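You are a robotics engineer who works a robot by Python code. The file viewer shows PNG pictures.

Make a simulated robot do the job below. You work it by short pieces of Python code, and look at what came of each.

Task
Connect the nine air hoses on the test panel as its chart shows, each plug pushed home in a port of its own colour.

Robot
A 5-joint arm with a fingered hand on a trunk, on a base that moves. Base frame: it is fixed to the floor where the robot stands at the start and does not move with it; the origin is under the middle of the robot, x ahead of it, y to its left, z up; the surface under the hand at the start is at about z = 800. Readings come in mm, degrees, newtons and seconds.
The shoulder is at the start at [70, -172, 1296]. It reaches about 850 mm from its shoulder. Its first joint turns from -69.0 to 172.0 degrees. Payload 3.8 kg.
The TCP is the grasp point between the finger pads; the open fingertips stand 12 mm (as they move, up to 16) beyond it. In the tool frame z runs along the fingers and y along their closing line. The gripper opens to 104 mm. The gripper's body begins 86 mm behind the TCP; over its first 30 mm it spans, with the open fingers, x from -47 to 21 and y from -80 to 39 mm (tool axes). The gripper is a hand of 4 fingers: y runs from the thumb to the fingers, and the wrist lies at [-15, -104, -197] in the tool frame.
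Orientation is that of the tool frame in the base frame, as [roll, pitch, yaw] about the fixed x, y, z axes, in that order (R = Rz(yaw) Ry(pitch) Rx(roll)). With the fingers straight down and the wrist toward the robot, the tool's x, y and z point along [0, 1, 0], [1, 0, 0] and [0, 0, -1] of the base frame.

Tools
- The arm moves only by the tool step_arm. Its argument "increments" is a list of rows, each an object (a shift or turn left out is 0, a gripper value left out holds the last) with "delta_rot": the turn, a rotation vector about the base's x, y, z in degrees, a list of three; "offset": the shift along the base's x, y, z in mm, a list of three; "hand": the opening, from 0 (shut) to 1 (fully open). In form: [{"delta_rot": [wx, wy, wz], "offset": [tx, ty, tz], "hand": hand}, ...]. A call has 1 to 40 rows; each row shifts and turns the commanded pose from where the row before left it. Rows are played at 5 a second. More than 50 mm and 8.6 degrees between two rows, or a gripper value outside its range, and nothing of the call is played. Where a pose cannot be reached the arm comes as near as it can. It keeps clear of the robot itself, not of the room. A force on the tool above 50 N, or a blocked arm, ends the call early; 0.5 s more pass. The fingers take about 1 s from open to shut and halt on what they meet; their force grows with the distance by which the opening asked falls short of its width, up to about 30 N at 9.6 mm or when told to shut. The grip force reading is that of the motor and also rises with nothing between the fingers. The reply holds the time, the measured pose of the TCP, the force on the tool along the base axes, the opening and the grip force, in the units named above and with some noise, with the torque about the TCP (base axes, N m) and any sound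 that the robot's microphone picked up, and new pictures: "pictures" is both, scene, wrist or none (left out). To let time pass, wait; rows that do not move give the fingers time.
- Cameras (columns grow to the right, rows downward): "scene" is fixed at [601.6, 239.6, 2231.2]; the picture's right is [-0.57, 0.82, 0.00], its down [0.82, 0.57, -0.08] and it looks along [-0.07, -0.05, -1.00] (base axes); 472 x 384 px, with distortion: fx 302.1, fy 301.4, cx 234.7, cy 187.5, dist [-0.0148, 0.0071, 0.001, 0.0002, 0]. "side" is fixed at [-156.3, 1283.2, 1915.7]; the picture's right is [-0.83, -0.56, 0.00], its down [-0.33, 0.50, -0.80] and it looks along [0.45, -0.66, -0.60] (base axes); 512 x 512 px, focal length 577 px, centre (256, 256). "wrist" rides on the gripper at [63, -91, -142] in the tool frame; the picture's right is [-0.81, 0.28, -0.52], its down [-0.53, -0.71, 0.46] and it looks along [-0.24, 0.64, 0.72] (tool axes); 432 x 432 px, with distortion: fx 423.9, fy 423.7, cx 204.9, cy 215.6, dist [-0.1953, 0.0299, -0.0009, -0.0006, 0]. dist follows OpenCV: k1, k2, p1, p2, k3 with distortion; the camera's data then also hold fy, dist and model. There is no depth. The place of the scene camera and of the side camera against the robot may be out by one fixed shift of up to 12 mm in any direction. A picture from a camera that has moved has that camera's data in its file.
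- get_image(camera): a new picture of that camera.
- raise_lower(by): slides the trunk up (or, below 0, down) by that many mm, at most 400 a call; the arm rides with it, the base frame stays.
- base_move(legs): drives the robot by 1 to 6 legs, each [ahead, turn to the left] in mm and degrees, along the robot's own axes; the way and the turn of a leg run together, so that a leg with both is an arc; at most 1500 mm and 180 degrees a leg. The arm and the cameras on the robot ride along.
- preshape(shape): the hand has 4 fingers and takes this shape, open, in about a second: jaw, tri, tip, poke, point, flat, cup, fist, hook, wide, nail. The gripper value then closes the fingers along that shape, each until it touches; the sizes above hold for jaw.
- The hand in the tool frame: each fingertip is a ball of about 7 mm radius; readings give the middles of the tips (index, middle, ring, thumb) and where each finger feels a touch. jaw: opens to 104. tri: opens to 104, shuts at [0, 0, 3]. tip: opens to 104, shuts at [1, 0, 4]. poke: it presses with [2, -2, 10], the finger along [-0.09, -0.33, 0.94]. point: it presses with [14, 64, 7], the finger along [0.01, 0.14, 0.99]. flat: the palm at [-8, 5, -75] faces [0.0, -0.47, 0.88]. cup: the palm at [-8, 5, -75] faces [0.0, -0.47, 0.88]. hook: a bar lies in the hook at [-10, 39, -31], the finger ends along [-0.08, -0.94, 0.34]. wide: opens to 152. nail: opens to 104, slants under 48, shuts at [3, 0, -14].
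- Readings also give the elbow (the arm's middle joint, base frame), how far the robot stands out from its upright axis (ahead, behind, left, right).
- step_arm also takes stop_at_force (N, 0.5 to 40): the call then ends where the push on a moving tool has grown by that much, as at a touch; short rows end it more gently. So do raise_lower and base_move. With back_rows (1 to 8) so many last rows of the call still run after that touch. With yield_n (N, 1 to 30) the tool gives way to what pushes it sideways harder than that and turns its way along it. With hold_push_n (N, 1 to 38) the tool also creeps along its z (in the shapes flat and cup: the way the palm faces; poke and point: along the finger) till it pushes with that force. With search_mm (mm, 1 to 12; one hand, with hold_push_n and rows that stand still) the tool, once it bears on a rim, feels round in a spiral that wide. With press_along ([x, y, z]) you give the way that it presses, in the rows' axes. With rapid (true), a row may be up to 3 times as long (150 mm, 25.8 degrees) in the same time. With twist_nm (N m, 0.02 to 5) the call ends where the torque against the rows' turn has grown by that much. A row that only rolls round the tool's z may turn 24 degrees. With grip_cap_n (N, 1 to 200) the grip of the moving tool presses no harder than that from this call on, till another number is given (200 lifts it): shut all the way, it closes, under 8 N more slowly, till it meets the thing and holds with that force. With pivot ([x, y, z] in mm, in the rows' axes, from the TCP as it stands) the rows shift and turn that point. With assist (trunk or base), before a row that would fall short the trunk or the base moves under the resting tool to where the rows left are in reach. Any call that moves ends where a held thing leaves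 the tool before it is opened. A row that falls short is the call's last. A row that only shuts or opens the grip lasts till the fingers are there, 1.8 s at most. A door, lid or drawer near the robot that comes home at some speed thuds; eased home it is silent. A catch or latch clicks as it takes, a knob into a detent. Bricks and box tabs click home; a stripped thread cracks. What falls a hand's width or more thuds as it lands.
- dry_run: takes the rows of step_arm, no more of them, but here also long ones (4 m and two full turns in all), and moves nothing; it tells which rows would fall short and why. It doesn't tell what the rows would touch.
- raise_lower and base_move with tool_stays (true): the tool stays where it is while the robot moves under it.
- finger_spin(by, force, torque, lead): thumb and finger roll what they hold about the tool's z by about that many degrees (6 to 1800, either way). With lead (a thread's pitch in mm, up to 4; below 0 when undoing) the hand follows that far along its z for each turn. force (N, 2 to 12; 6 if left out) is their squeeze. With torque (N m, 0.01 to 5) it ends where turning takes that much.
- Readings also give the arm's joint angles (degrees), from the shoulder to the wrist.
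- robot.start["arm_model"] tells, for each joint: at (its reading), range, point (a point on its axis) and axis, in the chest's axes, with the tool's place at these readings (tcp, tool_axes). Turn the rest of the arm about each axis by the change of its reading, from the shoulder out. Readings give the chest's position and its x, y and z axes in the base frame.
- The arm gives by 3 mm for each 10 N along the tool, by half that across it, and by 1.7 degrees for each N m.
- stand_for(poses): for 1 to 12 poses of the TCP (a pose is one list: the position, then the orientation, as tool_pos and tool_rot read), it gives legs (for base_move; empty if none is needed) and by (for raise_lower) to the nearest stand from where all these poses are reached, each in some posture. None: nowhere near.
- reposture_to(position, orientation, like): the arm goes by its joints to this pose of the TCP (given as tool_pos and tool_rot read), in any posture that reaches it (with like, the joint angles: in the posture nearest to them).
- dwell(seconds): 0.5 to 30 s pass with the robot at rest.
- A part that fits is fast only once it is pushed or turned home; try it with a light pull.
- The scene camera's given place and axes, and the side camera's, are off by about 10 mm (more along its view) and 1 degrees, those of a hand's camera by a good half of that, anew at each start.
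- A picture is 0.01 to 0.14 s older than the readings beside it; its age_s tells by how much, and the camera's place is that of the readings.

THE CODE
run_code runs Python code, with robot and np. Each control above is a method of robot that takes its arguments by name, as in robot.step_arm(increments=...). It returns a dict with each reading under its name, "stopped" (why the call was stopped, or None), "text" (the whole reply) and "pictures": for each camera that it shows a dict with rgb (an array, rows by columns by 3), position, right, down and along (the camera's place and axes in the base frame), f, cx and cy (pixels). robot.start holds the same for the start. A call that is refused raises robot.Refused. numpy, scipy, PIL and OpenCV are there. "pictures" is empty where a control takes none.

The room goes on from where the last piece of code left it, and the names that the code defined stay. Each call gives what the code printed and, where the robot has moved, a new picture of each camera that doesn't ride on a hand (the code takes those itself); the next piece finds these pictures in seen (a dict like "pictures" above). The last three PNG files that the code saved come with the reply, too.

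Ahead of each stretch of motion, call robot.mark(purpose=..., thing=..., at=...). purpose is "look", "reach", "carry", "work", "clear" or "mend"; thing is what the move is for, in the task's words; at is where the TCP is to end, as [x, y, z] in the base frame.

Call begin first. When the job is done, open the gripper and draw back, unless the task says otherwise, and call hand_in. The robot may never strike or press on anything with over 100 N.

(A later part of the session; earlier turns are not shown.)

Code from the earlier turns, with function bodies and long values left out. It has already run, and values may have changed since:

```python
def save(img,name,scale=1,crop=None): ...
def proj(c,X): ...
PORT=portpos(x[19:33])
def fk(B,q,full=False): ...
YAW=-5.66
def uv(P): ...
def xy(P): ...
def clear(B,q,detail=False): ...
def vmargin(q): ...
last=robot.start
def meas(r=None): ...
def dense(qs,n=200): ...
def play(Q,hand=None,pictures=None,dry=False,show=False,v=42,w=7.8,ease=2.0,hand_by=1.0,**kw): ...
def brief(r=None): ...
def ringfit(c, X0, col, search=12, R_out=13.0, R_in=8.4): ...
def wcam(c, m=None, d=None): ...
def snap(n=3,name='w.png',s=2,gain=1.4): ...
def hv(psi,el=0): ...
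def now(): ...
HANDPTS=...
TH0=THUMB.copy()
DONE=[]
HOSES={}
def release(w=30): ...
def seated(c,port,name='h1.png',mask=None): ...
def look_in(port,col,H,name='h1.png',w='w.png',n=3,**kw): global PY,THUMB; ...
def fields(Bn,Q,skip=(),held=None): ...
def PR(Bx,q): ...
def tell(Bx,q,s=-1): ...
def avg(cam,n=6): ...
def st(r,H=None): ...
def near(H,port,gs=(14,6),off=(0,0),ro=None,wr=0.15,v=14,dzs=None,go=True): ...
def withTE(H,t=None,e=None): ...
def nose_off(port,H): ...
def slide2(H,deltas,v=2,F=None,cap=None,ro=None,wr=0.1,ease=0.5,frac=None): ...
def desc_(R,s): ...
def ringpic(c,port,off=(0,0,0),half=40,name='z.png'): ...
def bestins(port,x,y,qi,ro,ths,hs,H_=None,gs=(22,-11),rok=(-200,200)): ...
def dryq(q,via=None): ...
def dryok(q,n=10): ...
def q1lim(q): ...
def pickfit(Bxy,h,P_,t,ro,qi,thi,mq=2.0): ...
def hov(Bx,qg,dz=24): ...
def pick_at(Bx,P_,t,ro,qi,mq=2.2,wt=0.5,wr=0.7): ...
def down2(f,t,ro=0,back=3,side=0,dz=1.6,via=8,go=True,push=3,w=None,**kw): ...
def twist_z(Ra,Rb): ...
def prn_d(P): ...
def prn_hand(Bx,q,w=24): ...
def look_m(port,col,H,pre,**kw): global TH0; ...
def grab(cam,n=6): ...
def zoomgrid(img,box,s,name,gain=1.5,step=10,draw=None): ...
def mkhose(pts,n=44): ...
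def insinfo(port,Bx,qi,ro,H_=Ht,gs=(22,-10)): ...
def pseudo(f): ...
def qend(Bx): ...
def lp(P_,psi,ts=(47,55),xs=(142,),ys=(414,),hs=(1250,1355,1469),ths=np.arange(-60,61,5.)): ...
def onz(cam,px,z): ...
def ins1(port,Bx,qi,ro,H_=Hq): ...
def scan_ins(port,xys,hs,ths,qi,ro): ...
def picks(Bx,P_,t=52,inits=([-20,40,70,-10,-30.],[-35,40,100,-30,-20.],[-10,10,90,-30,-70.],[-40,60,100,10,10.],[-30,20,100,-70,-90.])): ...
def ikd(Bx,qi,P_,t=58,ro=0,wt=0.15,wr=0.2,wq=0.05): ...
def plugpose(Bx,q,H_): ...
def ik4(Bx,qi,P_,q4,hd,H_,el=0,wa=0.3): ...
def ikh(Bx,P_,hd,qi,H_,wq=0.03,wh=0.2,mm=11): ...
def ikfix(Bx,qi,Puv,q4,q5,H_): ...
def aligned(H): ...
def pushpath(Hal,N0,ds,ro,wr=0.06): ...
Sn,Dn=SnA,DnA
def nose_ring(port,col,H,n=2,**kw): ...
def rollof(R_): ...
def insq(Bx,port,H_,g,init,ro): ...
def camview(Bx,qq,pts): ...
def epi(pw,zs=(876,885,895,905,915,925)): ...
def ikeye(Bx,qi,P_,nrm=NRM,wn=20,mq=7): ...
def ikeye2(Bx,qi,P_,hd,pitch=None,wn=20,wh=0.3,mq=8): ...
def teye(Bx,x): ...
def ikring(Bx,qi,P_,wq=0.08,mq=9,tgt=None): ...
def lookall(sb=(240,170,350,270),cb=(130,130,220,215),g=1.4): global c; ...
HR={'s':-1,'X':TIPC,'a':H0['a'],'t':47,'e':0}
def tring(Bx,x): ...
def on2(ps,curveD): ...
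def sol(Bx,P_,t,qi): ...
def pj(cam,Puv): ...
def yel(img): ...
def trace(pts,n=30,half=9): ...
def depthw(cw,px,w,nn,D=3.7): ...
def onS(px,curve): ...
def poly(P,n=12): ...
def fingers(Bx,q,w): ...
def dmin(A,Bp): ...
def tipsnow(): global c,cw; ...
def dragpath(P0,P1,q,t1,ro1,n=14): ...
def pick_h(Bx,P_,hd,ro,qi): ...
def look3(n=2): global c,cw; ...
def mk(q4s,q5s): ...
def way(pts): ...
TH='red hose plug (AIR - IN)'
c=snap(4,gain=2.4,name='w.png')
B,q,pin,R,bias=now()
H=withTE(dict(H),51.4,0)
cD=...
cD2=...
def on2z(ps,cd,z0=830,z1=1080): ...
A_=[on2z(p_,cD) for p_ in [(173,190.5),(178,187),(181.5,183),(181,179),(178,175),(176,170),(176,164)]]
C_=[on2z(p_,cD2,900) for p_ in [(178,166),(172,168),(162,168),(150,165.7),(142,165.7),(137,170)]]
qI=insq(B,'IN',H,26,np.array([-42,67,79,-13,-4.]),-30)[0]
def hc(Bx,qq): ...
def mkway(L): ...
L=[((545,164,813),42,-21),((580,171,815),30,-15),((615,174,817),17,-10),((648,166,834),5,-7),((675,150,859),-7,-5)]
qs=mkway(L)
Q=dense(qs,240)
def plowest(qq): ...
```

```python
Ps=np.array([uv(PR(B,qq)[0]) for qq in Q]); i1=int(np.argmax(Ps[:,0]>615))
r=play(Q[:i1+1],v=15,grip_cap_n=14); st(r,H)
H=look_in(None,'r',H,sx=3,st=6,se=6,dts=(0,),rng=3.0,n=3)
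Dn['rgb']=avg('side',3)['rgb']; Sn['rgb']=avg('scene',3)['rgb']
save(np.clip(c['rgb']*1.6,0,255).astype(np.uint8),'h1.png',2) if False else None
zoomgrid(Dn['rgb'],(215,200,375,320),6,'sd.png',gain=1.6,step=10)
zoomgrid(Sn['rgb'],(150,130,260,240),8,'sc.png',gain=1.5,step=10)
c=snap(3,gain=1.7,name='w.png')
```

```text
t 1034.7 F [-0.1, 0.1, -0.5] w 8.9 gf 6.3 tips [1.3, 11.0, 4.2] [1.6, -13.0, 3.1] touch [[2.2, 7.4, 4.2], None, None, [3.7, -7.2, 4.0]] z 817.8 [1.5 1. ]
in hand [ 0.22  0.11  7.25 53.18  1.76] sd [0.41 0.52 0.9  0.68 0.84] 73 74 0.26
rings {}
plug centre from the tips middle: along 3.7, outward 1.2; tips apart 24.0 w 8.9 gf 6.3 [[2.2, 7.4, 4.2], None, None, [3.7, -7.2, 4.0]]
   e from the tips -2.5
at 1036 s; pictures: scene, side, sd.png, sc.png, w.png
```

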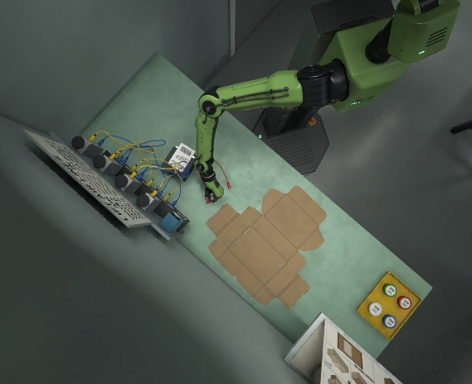

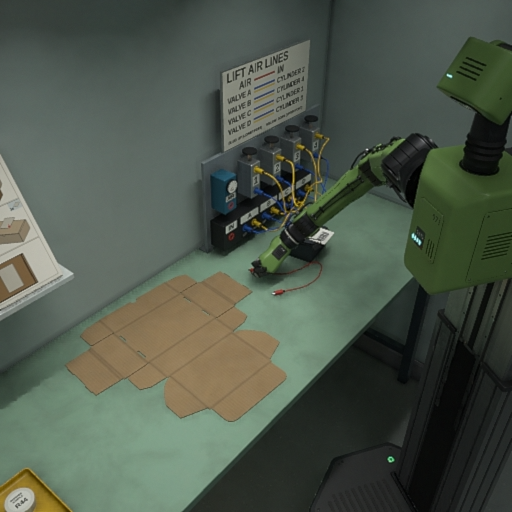

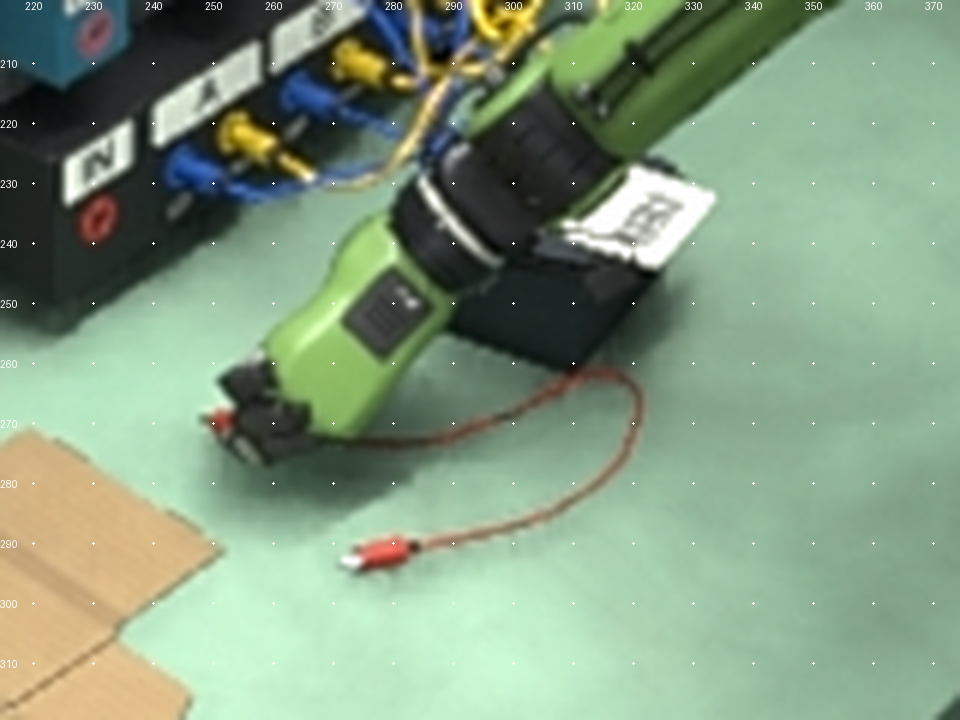

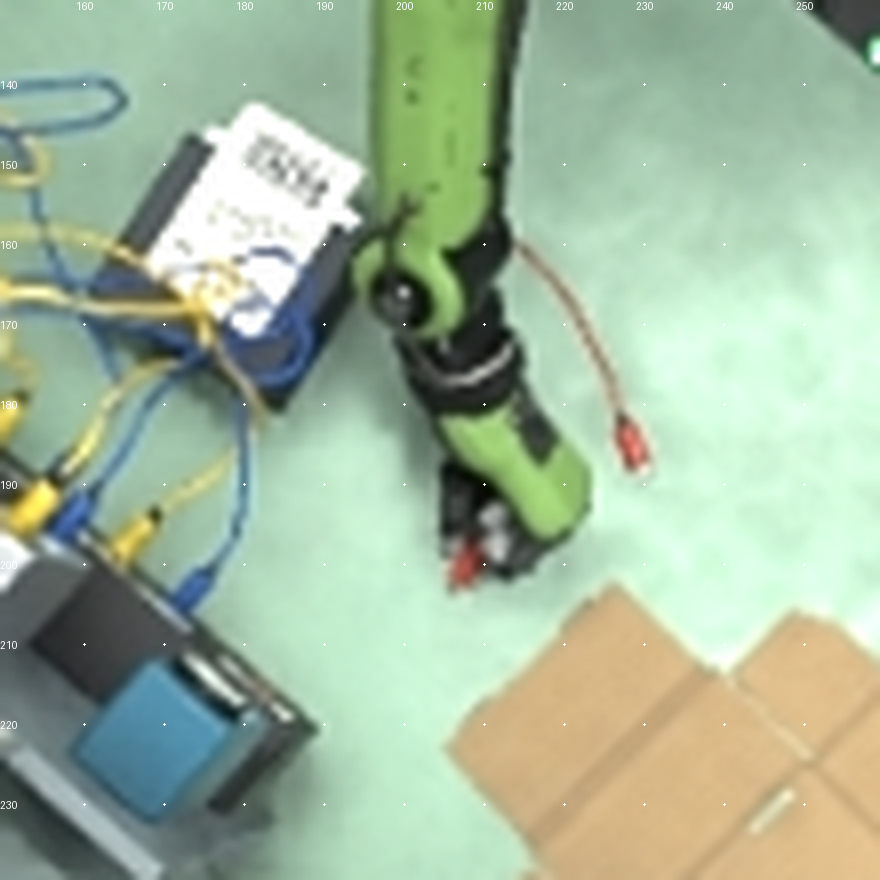

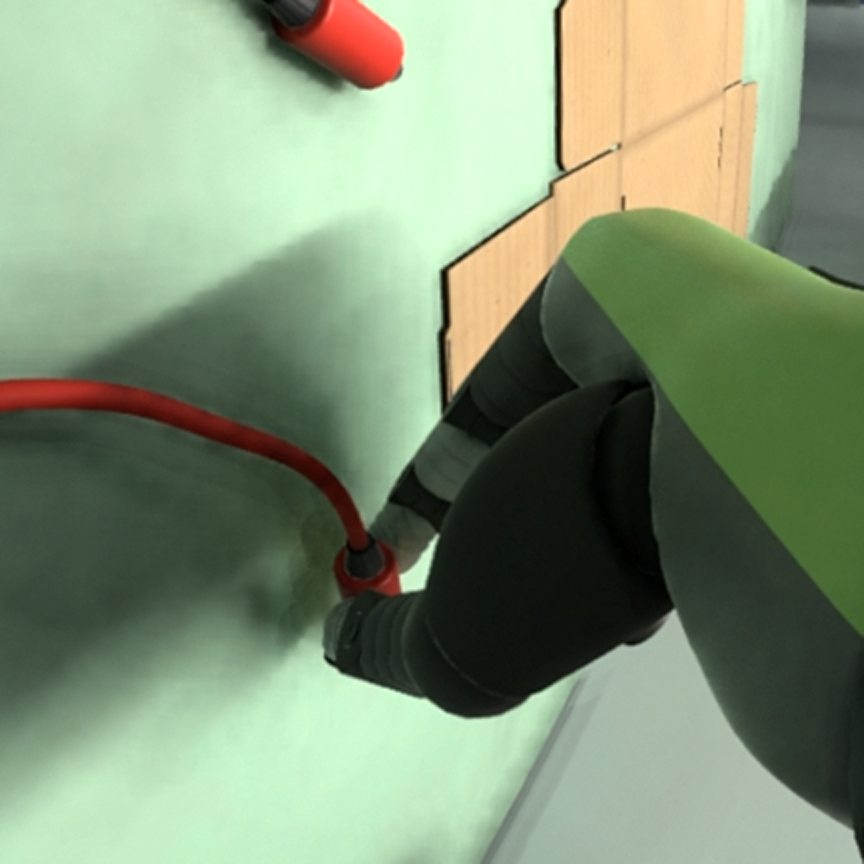

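```python
B,q,pin,R,bias=now()
qI=insq(B,'IN',H,26,qI,-30)[0]; print(tell(B,qI))
Q2=dense([q,qs[4],qs[5],qI],120)
print(min(min(x[0] for x in prn_hand(B,qq,10)) for qq in Q2[::6]),min(min(hc(B,qq).values()) for qq in Q2[::6]))
r=play(Q2,v=18,grip_cap_n=14); st(r,H)
H=look_in('IN','r',H,sx=2,st=5,se=5,dts=(0,),rng=2.8,n=3)
Dn['rgb']=avg('side',2)['rgb']
zoomgrid(Dn['rgb'],(215,200,375,320),6,'sd.png',gain=1.6,step=10)
```

```text
[692. 141. 872.] q [-40.  65.  80. -18.  -9.] hd/t/roll [ -7.7  54.3 -33.1] {'manifold_hand': 56} [42, 139, 43]
35 40
t 1037.8 F [-0.6, 0.5, 0.0] w 9.6 gf 6.1 tips [1.3, 11.0, 4.2] [-0.9, -13.0, 2.4] touch [[1.0, 5.4, 3.7], None, None, [-0.1, -7.5, 3.5]] z 870.9 [0.4 0.1]
in hand [-0.34 -0.62  6.58 51.84  3.88] sd [0.39 0.49 0.84 0.68 0.78] 75 80 0.32
rings {}
plug centre from the tips middle: along 2.9, outward 1.6; tips apart 24.2 w 9.6 gf 6.1 [[1.0, 5.4, 3.7], None, None, [-0.1, -7.5, 3.5]]
   e from the tips -0.1
nose-port uv [-27.4   0.8   0.2] axis off deg [ 2.8 -0.1]
at 1038 s; pictures: scene, side, w.png, h1.png, sd.png
```

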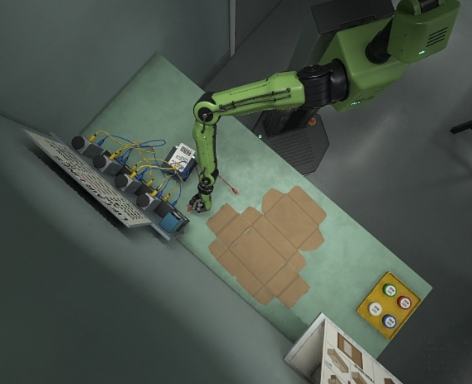

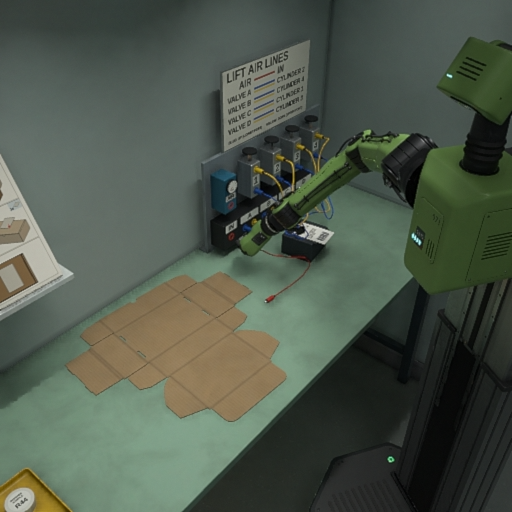

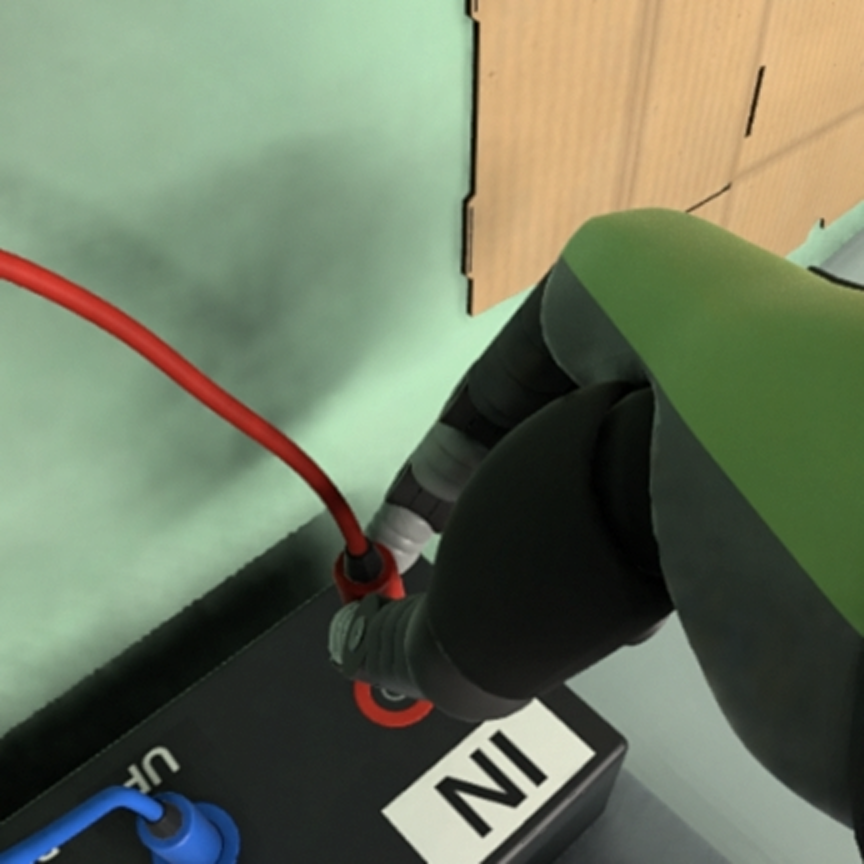

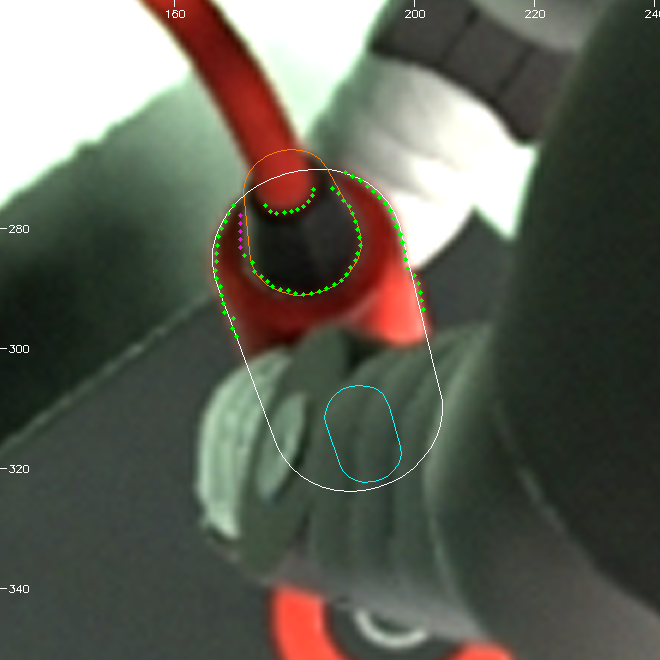

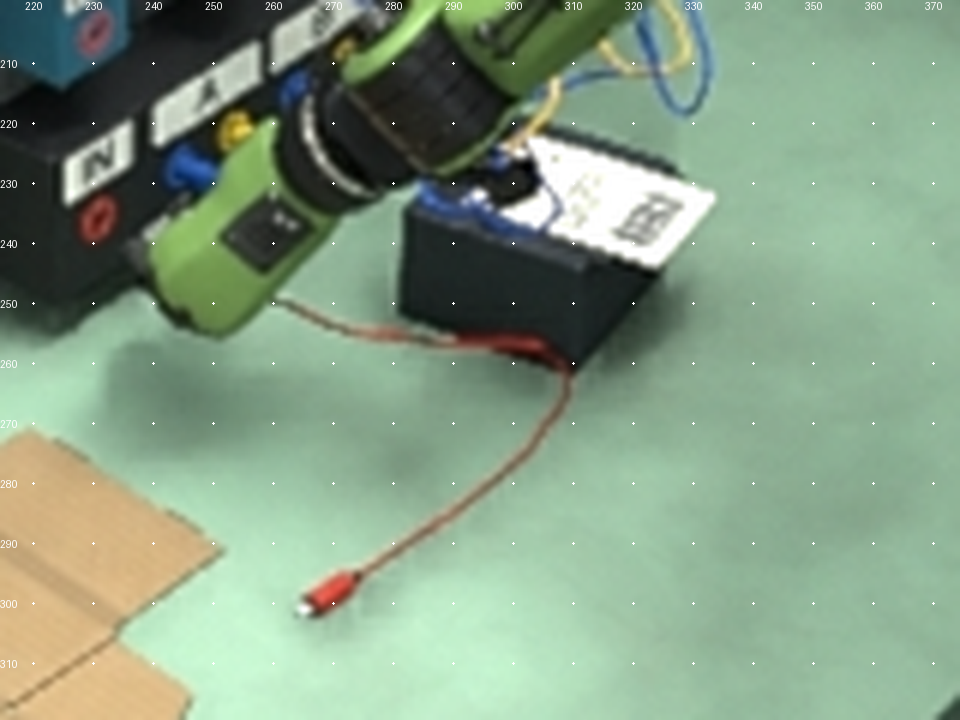

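```python
Hs_=[]
for i in range(2):
    Hn,Nn,ro_,c=nose_ring('IN','r',H,n=4); Hs_.append(Hn)
cw=wcam(c); fr=ringfit(cw,PORT['IN'],'r',6)
zoomgrid(cw['rgb'].astype(float),(160,320,240,390),12,'z.png',gain=2.0,step=10,draw=[([proj(cw,PORT['IN'])],'yellow')]+([([proj(cw,fr['X'])],'lime')] if fr else []))
B,q,pin,R,bias=now(); qi=q
for g in (13,6,0,-6,-13):
    o=insq(B,'IN',H,g,qi,-30); qi=o[0]; print(g,qi.round(0),np.round(o[1:],1),hc(B,qi),clear(B,qi,True))
print('Ab ring',seated(c,'Ab',name='h2.png') is not None)
```

```text
in hand [-0.33 -0.62  6.38 51.46  4.32] sd [0.39 0.5  0.84 0.68 0.76] 66 71 0.27
nose [-26.35   1.17   0.52] ring (array([-0.  ,  0.44,  0.84]), np.float64(11.57), 21) axis [ 3.4 -0.1]
in hand [-0.26 -0.7   6.46 51.85  3.94] sd [0.4  0.5  0.85 0.71 0.8 ] 67 71 0.34
nose [-26.31   0.84   0.44] ring (array([0.  , 0.45, 0.84]), np.float64(11.58), 21) axis [ 2.8 -0.2]
13 [-38.  64.  76. -14.  -6.] [  0.  -28.3   0. ] {'y5': 79, 'b5': 58, 'b3': 46, 'y2': 91} {'manifold_hand': 41}
6 [-36.  64.  73. -11.  -6.] [  0.  -26.2   0. ] {'y5': 75, 'b5': 55, 'b3': 41, 'y2': 85} {'manifold_hand': 34}
0 [-35.  64.  71.  -7.  -5.] [  0.  -24.2   0. ] {'y5': 68, 'b5': 53, 'b3': 36, 'y2': 79} {'manifold_hand': 28, 'air_hand': 58}
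-6 [-34.  63.  69.  -4.  -5.] [  0.  -21.9   0. ] {'y5': 62, 'b5': 51, 'b3': 31, 'y2': 73} {'manifold_hand': 22, 'air_hand': 54}
-13 [-32.  63.  65.   1.  -4.] [  0. -19.   0.] {'y5': 54, 'b5': 48, 'b3': 26, 'y2': 66} {'manifold_hand': 15, 'printer_hand': 56, 'air_hand': 49}
Ab depth, dv, dz, angles (array([-2.3, -0.1,  0.1, -0.9,  0.1]), array([1.9, 0.2, 0.5, 0.9, 2. ]), 17, 23)
Ab ring True
at 1038 s; pictures: h1.png, z.png, h2.png
```

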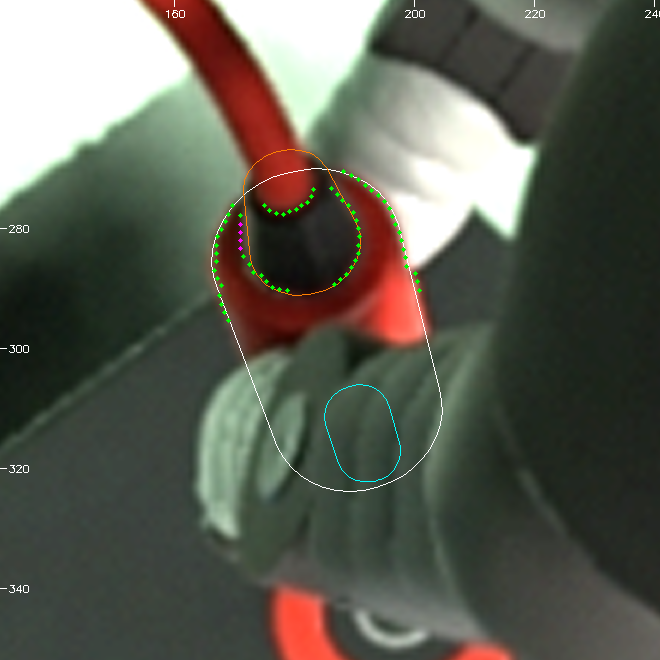

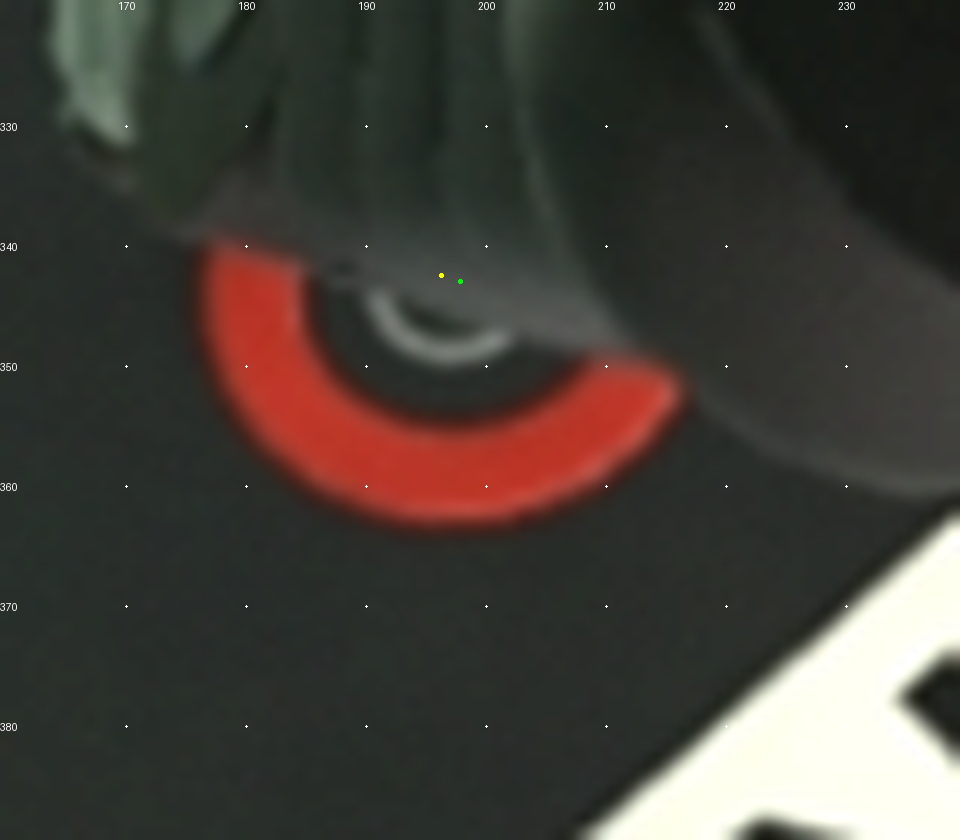

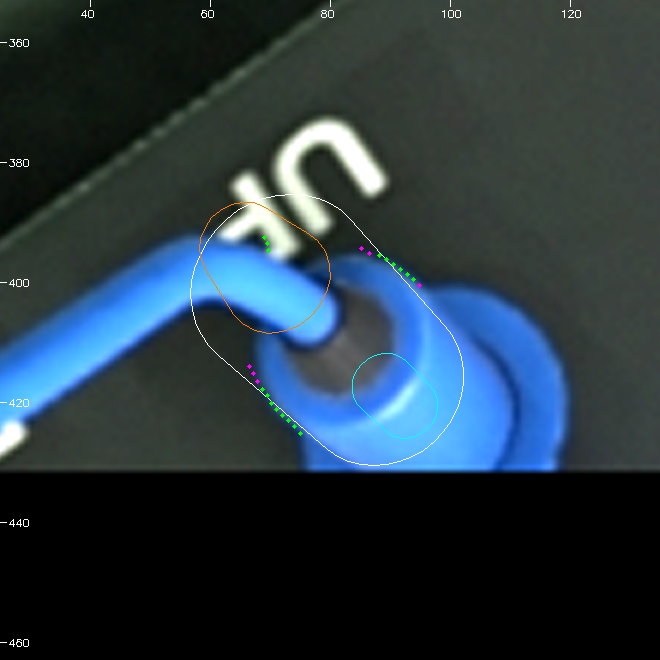

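```python
H=withTE(dict(Hn),51.7,4.1); H['X']=np.array([-0.3,-0.65,6.45])
robot.mark(purpose='work',thing=TH,at=[round(float(x)) for x in PORT['IN']-hv(YAW)*17])
near(H,'IN',(13,6),(0.45,0.85),None,dzs=(0.3,0),wr=0.01)
Hn,Nn,ro_,c=nose_ring('IN','r',H,n=4); print(nose_off('IN',H))
```

```text
[708. 141. 871.] hd 0 el 0 roll -28 q [-38.  65.  76. -15.  -6.] [13, 129, 43] {}
[715. 141. 871.] hd -0 el 0 roll -26 q [-37.  64.  74. -11.  -5.] [6, 122, 42] {}
t 1038.8 tcp uv [711.4 144.2 874.9] B [  -1.3  267.3   51.8 1366.1] q [-36.4  64.2  73.9 -11.6  -5.8] F uv [ 0.3  0.1 -0.2] w 8.5 gf 6.4 bias [0.9 0.5 0.6] [-0.1  0.1  0.1] stopped None
t 1038.8 F [0.3, 0.1, -0.2] w 8.5 gf 6.4 tips [1.3, 11.0, 4.2] [0.0, -13.4, 2.8] touch [[2.5, 6.1, 4.9], None, None, [0.7, -6.6, 3.9]] z 872.5 [1.3 0.3]
in hand [ 0.34 -0.82  6.86 52.57  4.14] sd [0.37 0.5  0.86 0.5  0.92] 70 71 0.31
nose [-5.08  0.25  0.79] ring None axis [-0.4 -0.6]
[-5.19  0.95  1.81]
at 1039 s; pictures: scene, side, w.png, h1.png
```

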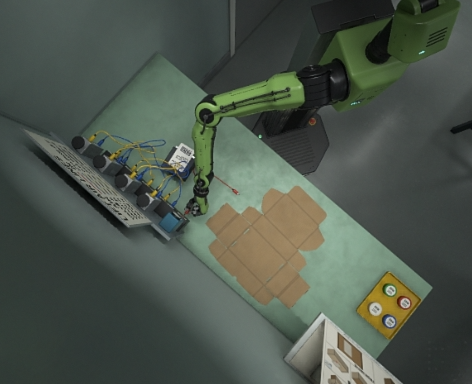

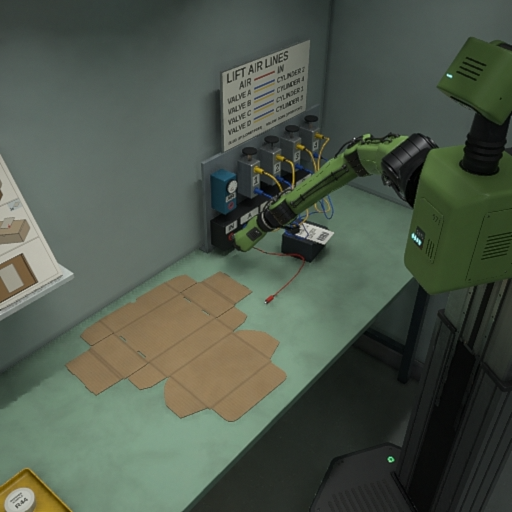

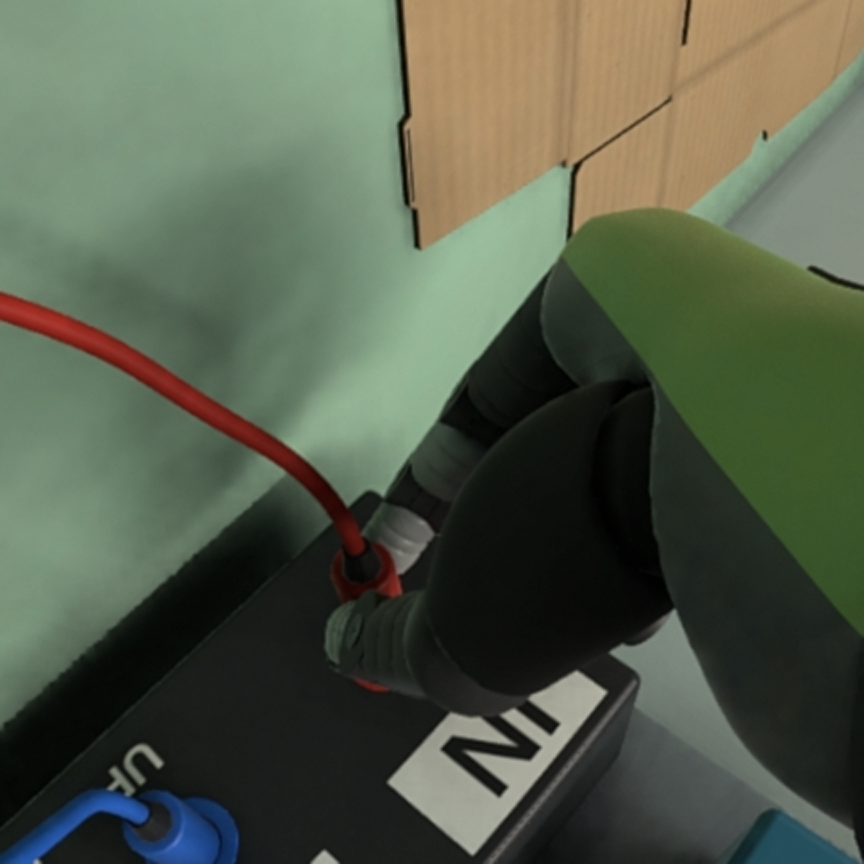

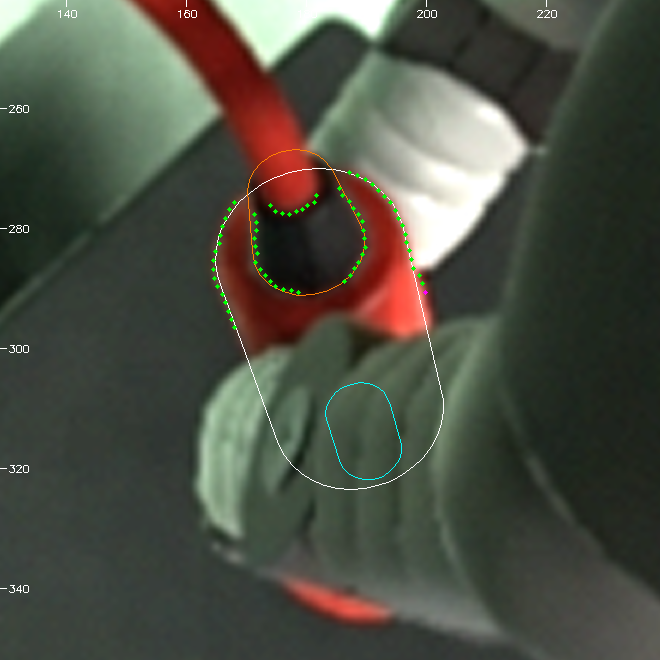

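```python
H=withTE(dict(Hn),52.4,4.1); H['X']=np.array([0.2,-0.8,6.8])
d=nose_off('IN',H)-[0,0.45,0.85]; print(d)
r=slide2(H,[(-d[0]-3,-d[1],-d[2]+.1),(-d[0]+5,-d[1],-d[2]+.1)],v=3,F=5,cap=14,wr=0.01)
print(nose_off('IN',H))
Hn,Nn,ro_,c=nose_ring('IN','r',H,n=3)
```

```text
[-5.24 -0.03  0.24]
t 1040.3 tcp uv [719.6 144.4 872.3] B [  -1.6  267.4   51.8 1365.9] q [-34.4  63.2  70.1  -6.4  -5.9] F uv [-3.4  0.7 -0.4] w 8.7 gf 12.6 bias [ 1.   0.2 -0.2] [-0.  -0.1 -0. ] stopped None
   heard None
t 1040.3 F [-3.3, 1.0, -0.4] w 8.7 gf 12.6 tips [1.3, 11.0, 4.2] [0.8, -13.0, 2.9] touch [[1.2, 6.6, 4.3], None, None, [2.0, -6.6, 4.7]] z 870.1 [1.  0.7]
[ 3.    1.12 -1.26]
in hand [ 0.97 -0.89  6.51 51.91 -0.09] sd [0.38 0.49 0.85 0.68 0.84] 76 76 0.29
nose [ 2.33 -0.48 -0.04] ring None axis [-3.5  1.9]
at 1040 s; pictures: scene, side, w.png, h1.png
```

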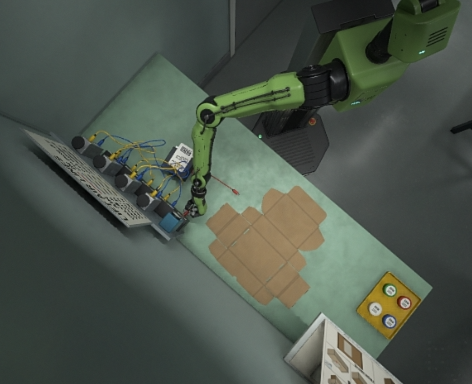

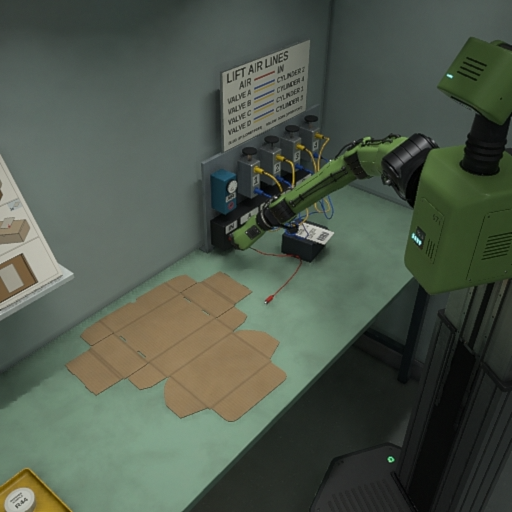

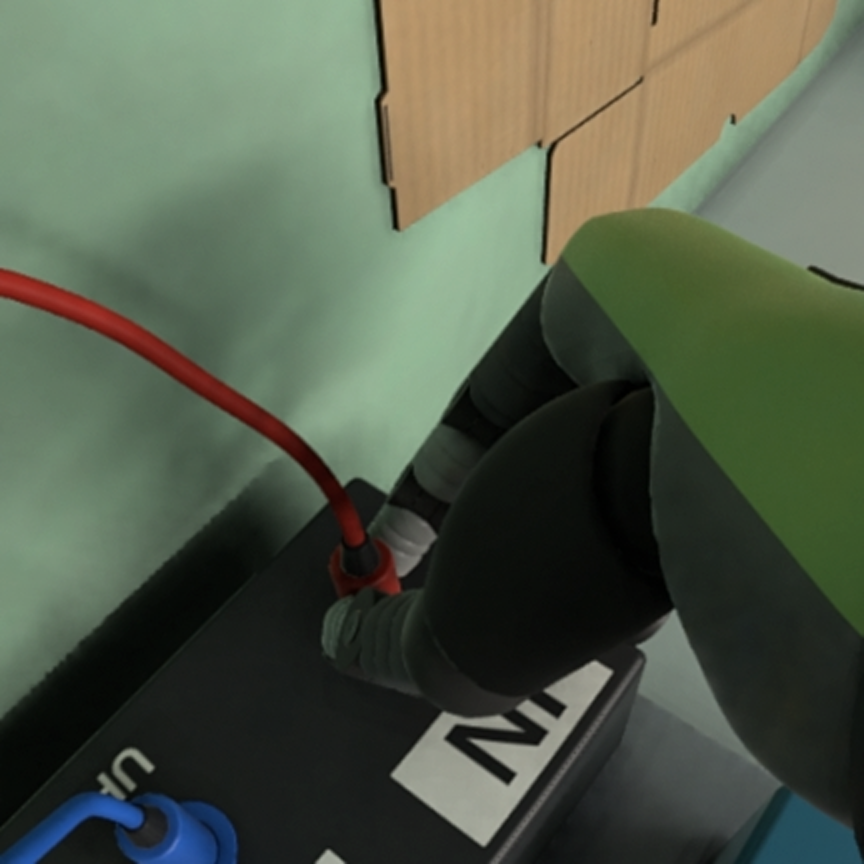

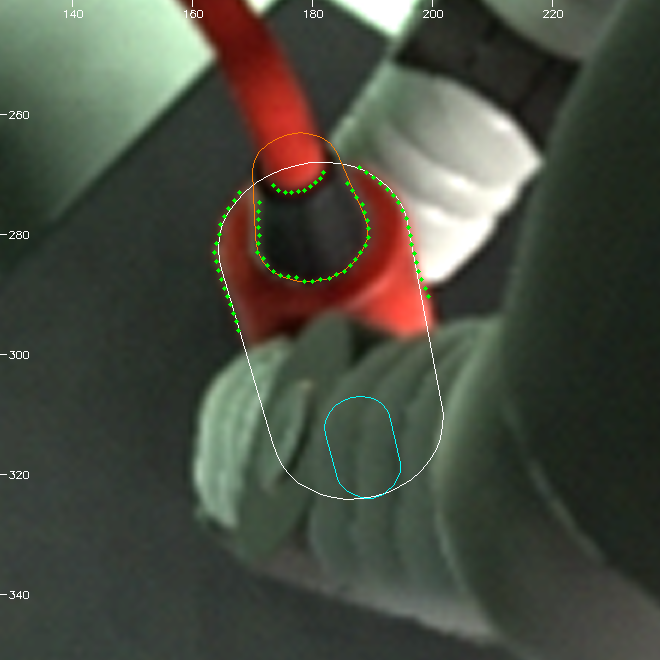

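```python
H=Hn
Hal,N0=aligned(H); ro=desc_(now()[3],-1)[2]
Qp=pushpath(Hal,N0,[(2,0.2,0.3),(7,0.2,.5),(12,0.2,.7)],ro,wr=0.02); print(vmargin(Qp).min())
r=play(Qp,v=2.4,ease=.5,stop_at_force=15,grip_cap_n=24); brief(); print('heard',r.get('heard')); st(r,H)
H=look_in('IN','r',H,sx=3,st=5,se=5,dts=(0,),rng=3.5,n=3)
```

```text
[725. 140. 870.] hd -0 el 0 roll -23 q [-34.  63.  70.  -6.  -6.] [-4, 113, 33] {'manifold_hand': 24} [ 1.9 -1.4  1.2]
[730. 140. 870.] hd -0 el 0 roll -21 q [-33.  63.  67.  -3.  -5.] [-9, 108, 29] {'manifold_hand': 19} [ 6.9 -1.6  1.5]
[735. 140. 870.] hd -0 el 0 roll -19 q [-32.  63.  65.   0.  -5.] [-14, 104, 25] {'manifold_hand': 13} [11.9 -1.7  1.7]
31.576788981979703
t 1042.0 tcp uv [727.1 144.3 875.3] B [  -3.1  267.5   51.8 1366. ] q [-32.4  62.6  65.6   0.1  -4.1] F uv [-11.8   2.3   1.1] w 7.4 gf 23.9 bias [0.3 0.1 1.8] [-0.1 -0.   0.1] stopped None
heard snap
t 1042.0 F [-11.5, 3.4, 1.1] w 7.4 gf 23.9 tips [0.7, 9.4, 4.2] [2.2, -10.8, 3.3] touch [[1.2, 7.0, 4.5], None, None, [3.0, -6.2, 2.7]] z 872.4 [0.4 1.6]
in hand [ 2.23  0.05  6.66 53.45  0.65] sd [0.37 0.53 0.92 0.45 0.99] 68 68 0.31
rings {}
plug centre from the tips middle: along 1.9, outward 2.4; tips apart 20.3 w 7.4 gf 23.9 [[1.2, 7.0, 4.5], None, None, [3.0, -6.2, 2.7]]
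   e from the tips -4.6
nose-port uv [ 8.4  0.5 -1. ] axis off deg [-3.4 -0.4]
at 1042 s; pictures: scene, side, w.png, h1.png
```

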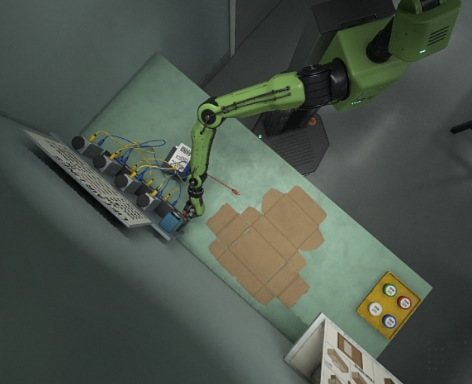

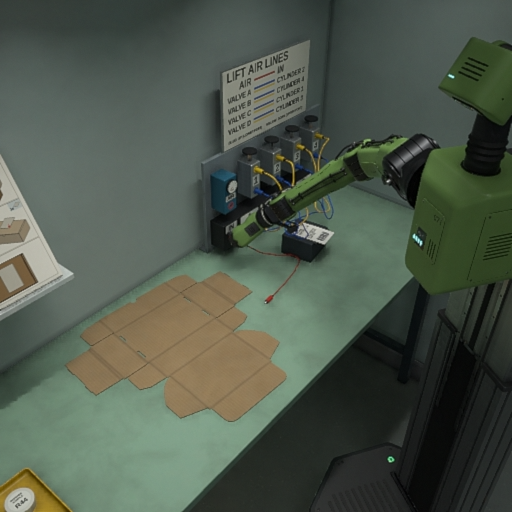

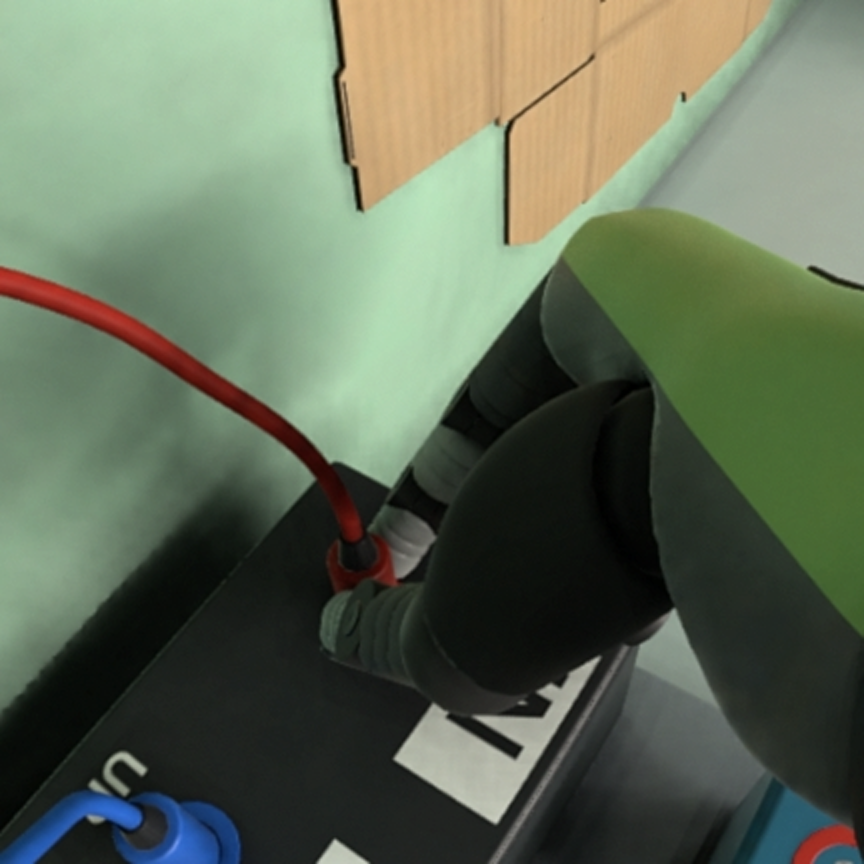

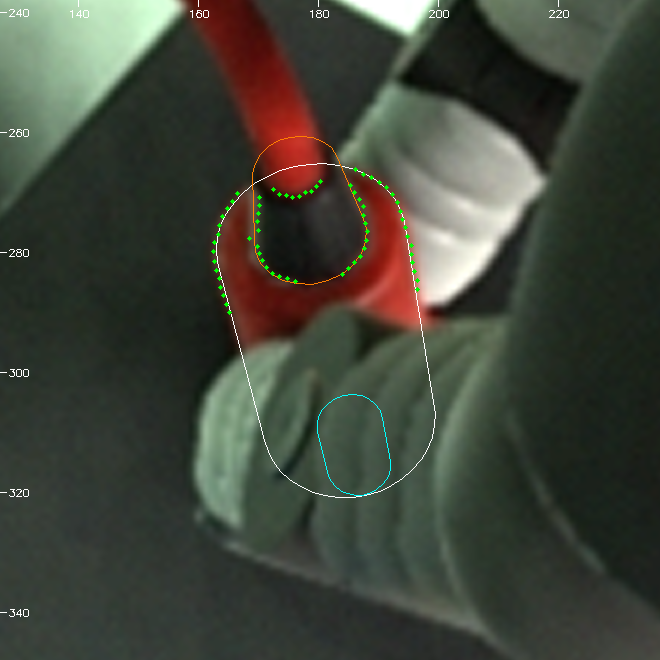

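```python
Fu=uv(last['ft_force'])[0]
r=slide2(H,[(-(5-Fu)/1.75,0,-0.5)],v=4,wr=0.02,frac=(0,)); Fu=uv(r['ft_force'])[0]; print('pull',Fu)
if Fu<3:
    r=slide2(H,[(-(5-Fu)/1.85,0,0)],v=2,wr=0.02,frac=(0,)); Fu=uv(r['ft_force'])[0]; print('pull',Fu)
if Fu>=2.5:
    robot.mark(purpose='clear',thing=TH,at=[float(v) for v in (meas()[0]-meas()[1][:,2]*42).round(0)]); release(27); c=snap(4,gain=1.6)
    try: seated(c,'IN',mask=TH0+[-6,22])
    except Exception as e: print('seat fit failed',e)
    DONE.append('IN')
Dn['rgb']=avg('side',4)['rgb']; Sn['rgb']=avg('scene',4)['rgb']
zoomgrid(Sn['rgb'],(170,150,260,240),10,'sc.png',gain=1.4,step=10)
```

```text
t 1043.2 tcp uv [726.3 142.5 873.1] B [   1.5  267.9   51.8 1365.8] q [-34.2  63.5  68.8  -4.7  -4.8] F uv [ 3.9  1.7 -1.7] w 6.8 gf 23.0 bias [ 0.2 -0.2 -1.3] [ 0.   0.2 -0. ] stopped None
   heard None
t 1043.2 F [4.0, 1.3, -1.7] w 6.8 gf 23.0 tips [0.7, 9.4, 4.2] [-1.9, -10.7, 3.0] touch [[0.4, 7.5, 4.4], None, None, [0.2, -6.5, 3.6]] z 871.3 [ 1.  -0.6]
pull 3.852776598677877
IN depth, dv, dz, angles (array([ 8.4,  0.1,  0.4,  2.3, -1.5]), array([0.9, 0.3, 0.4, 0.6, 0.7]), 78, 78)
at 1045 s; pictures: scene, side, w.png, h1.png, sc.png
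```

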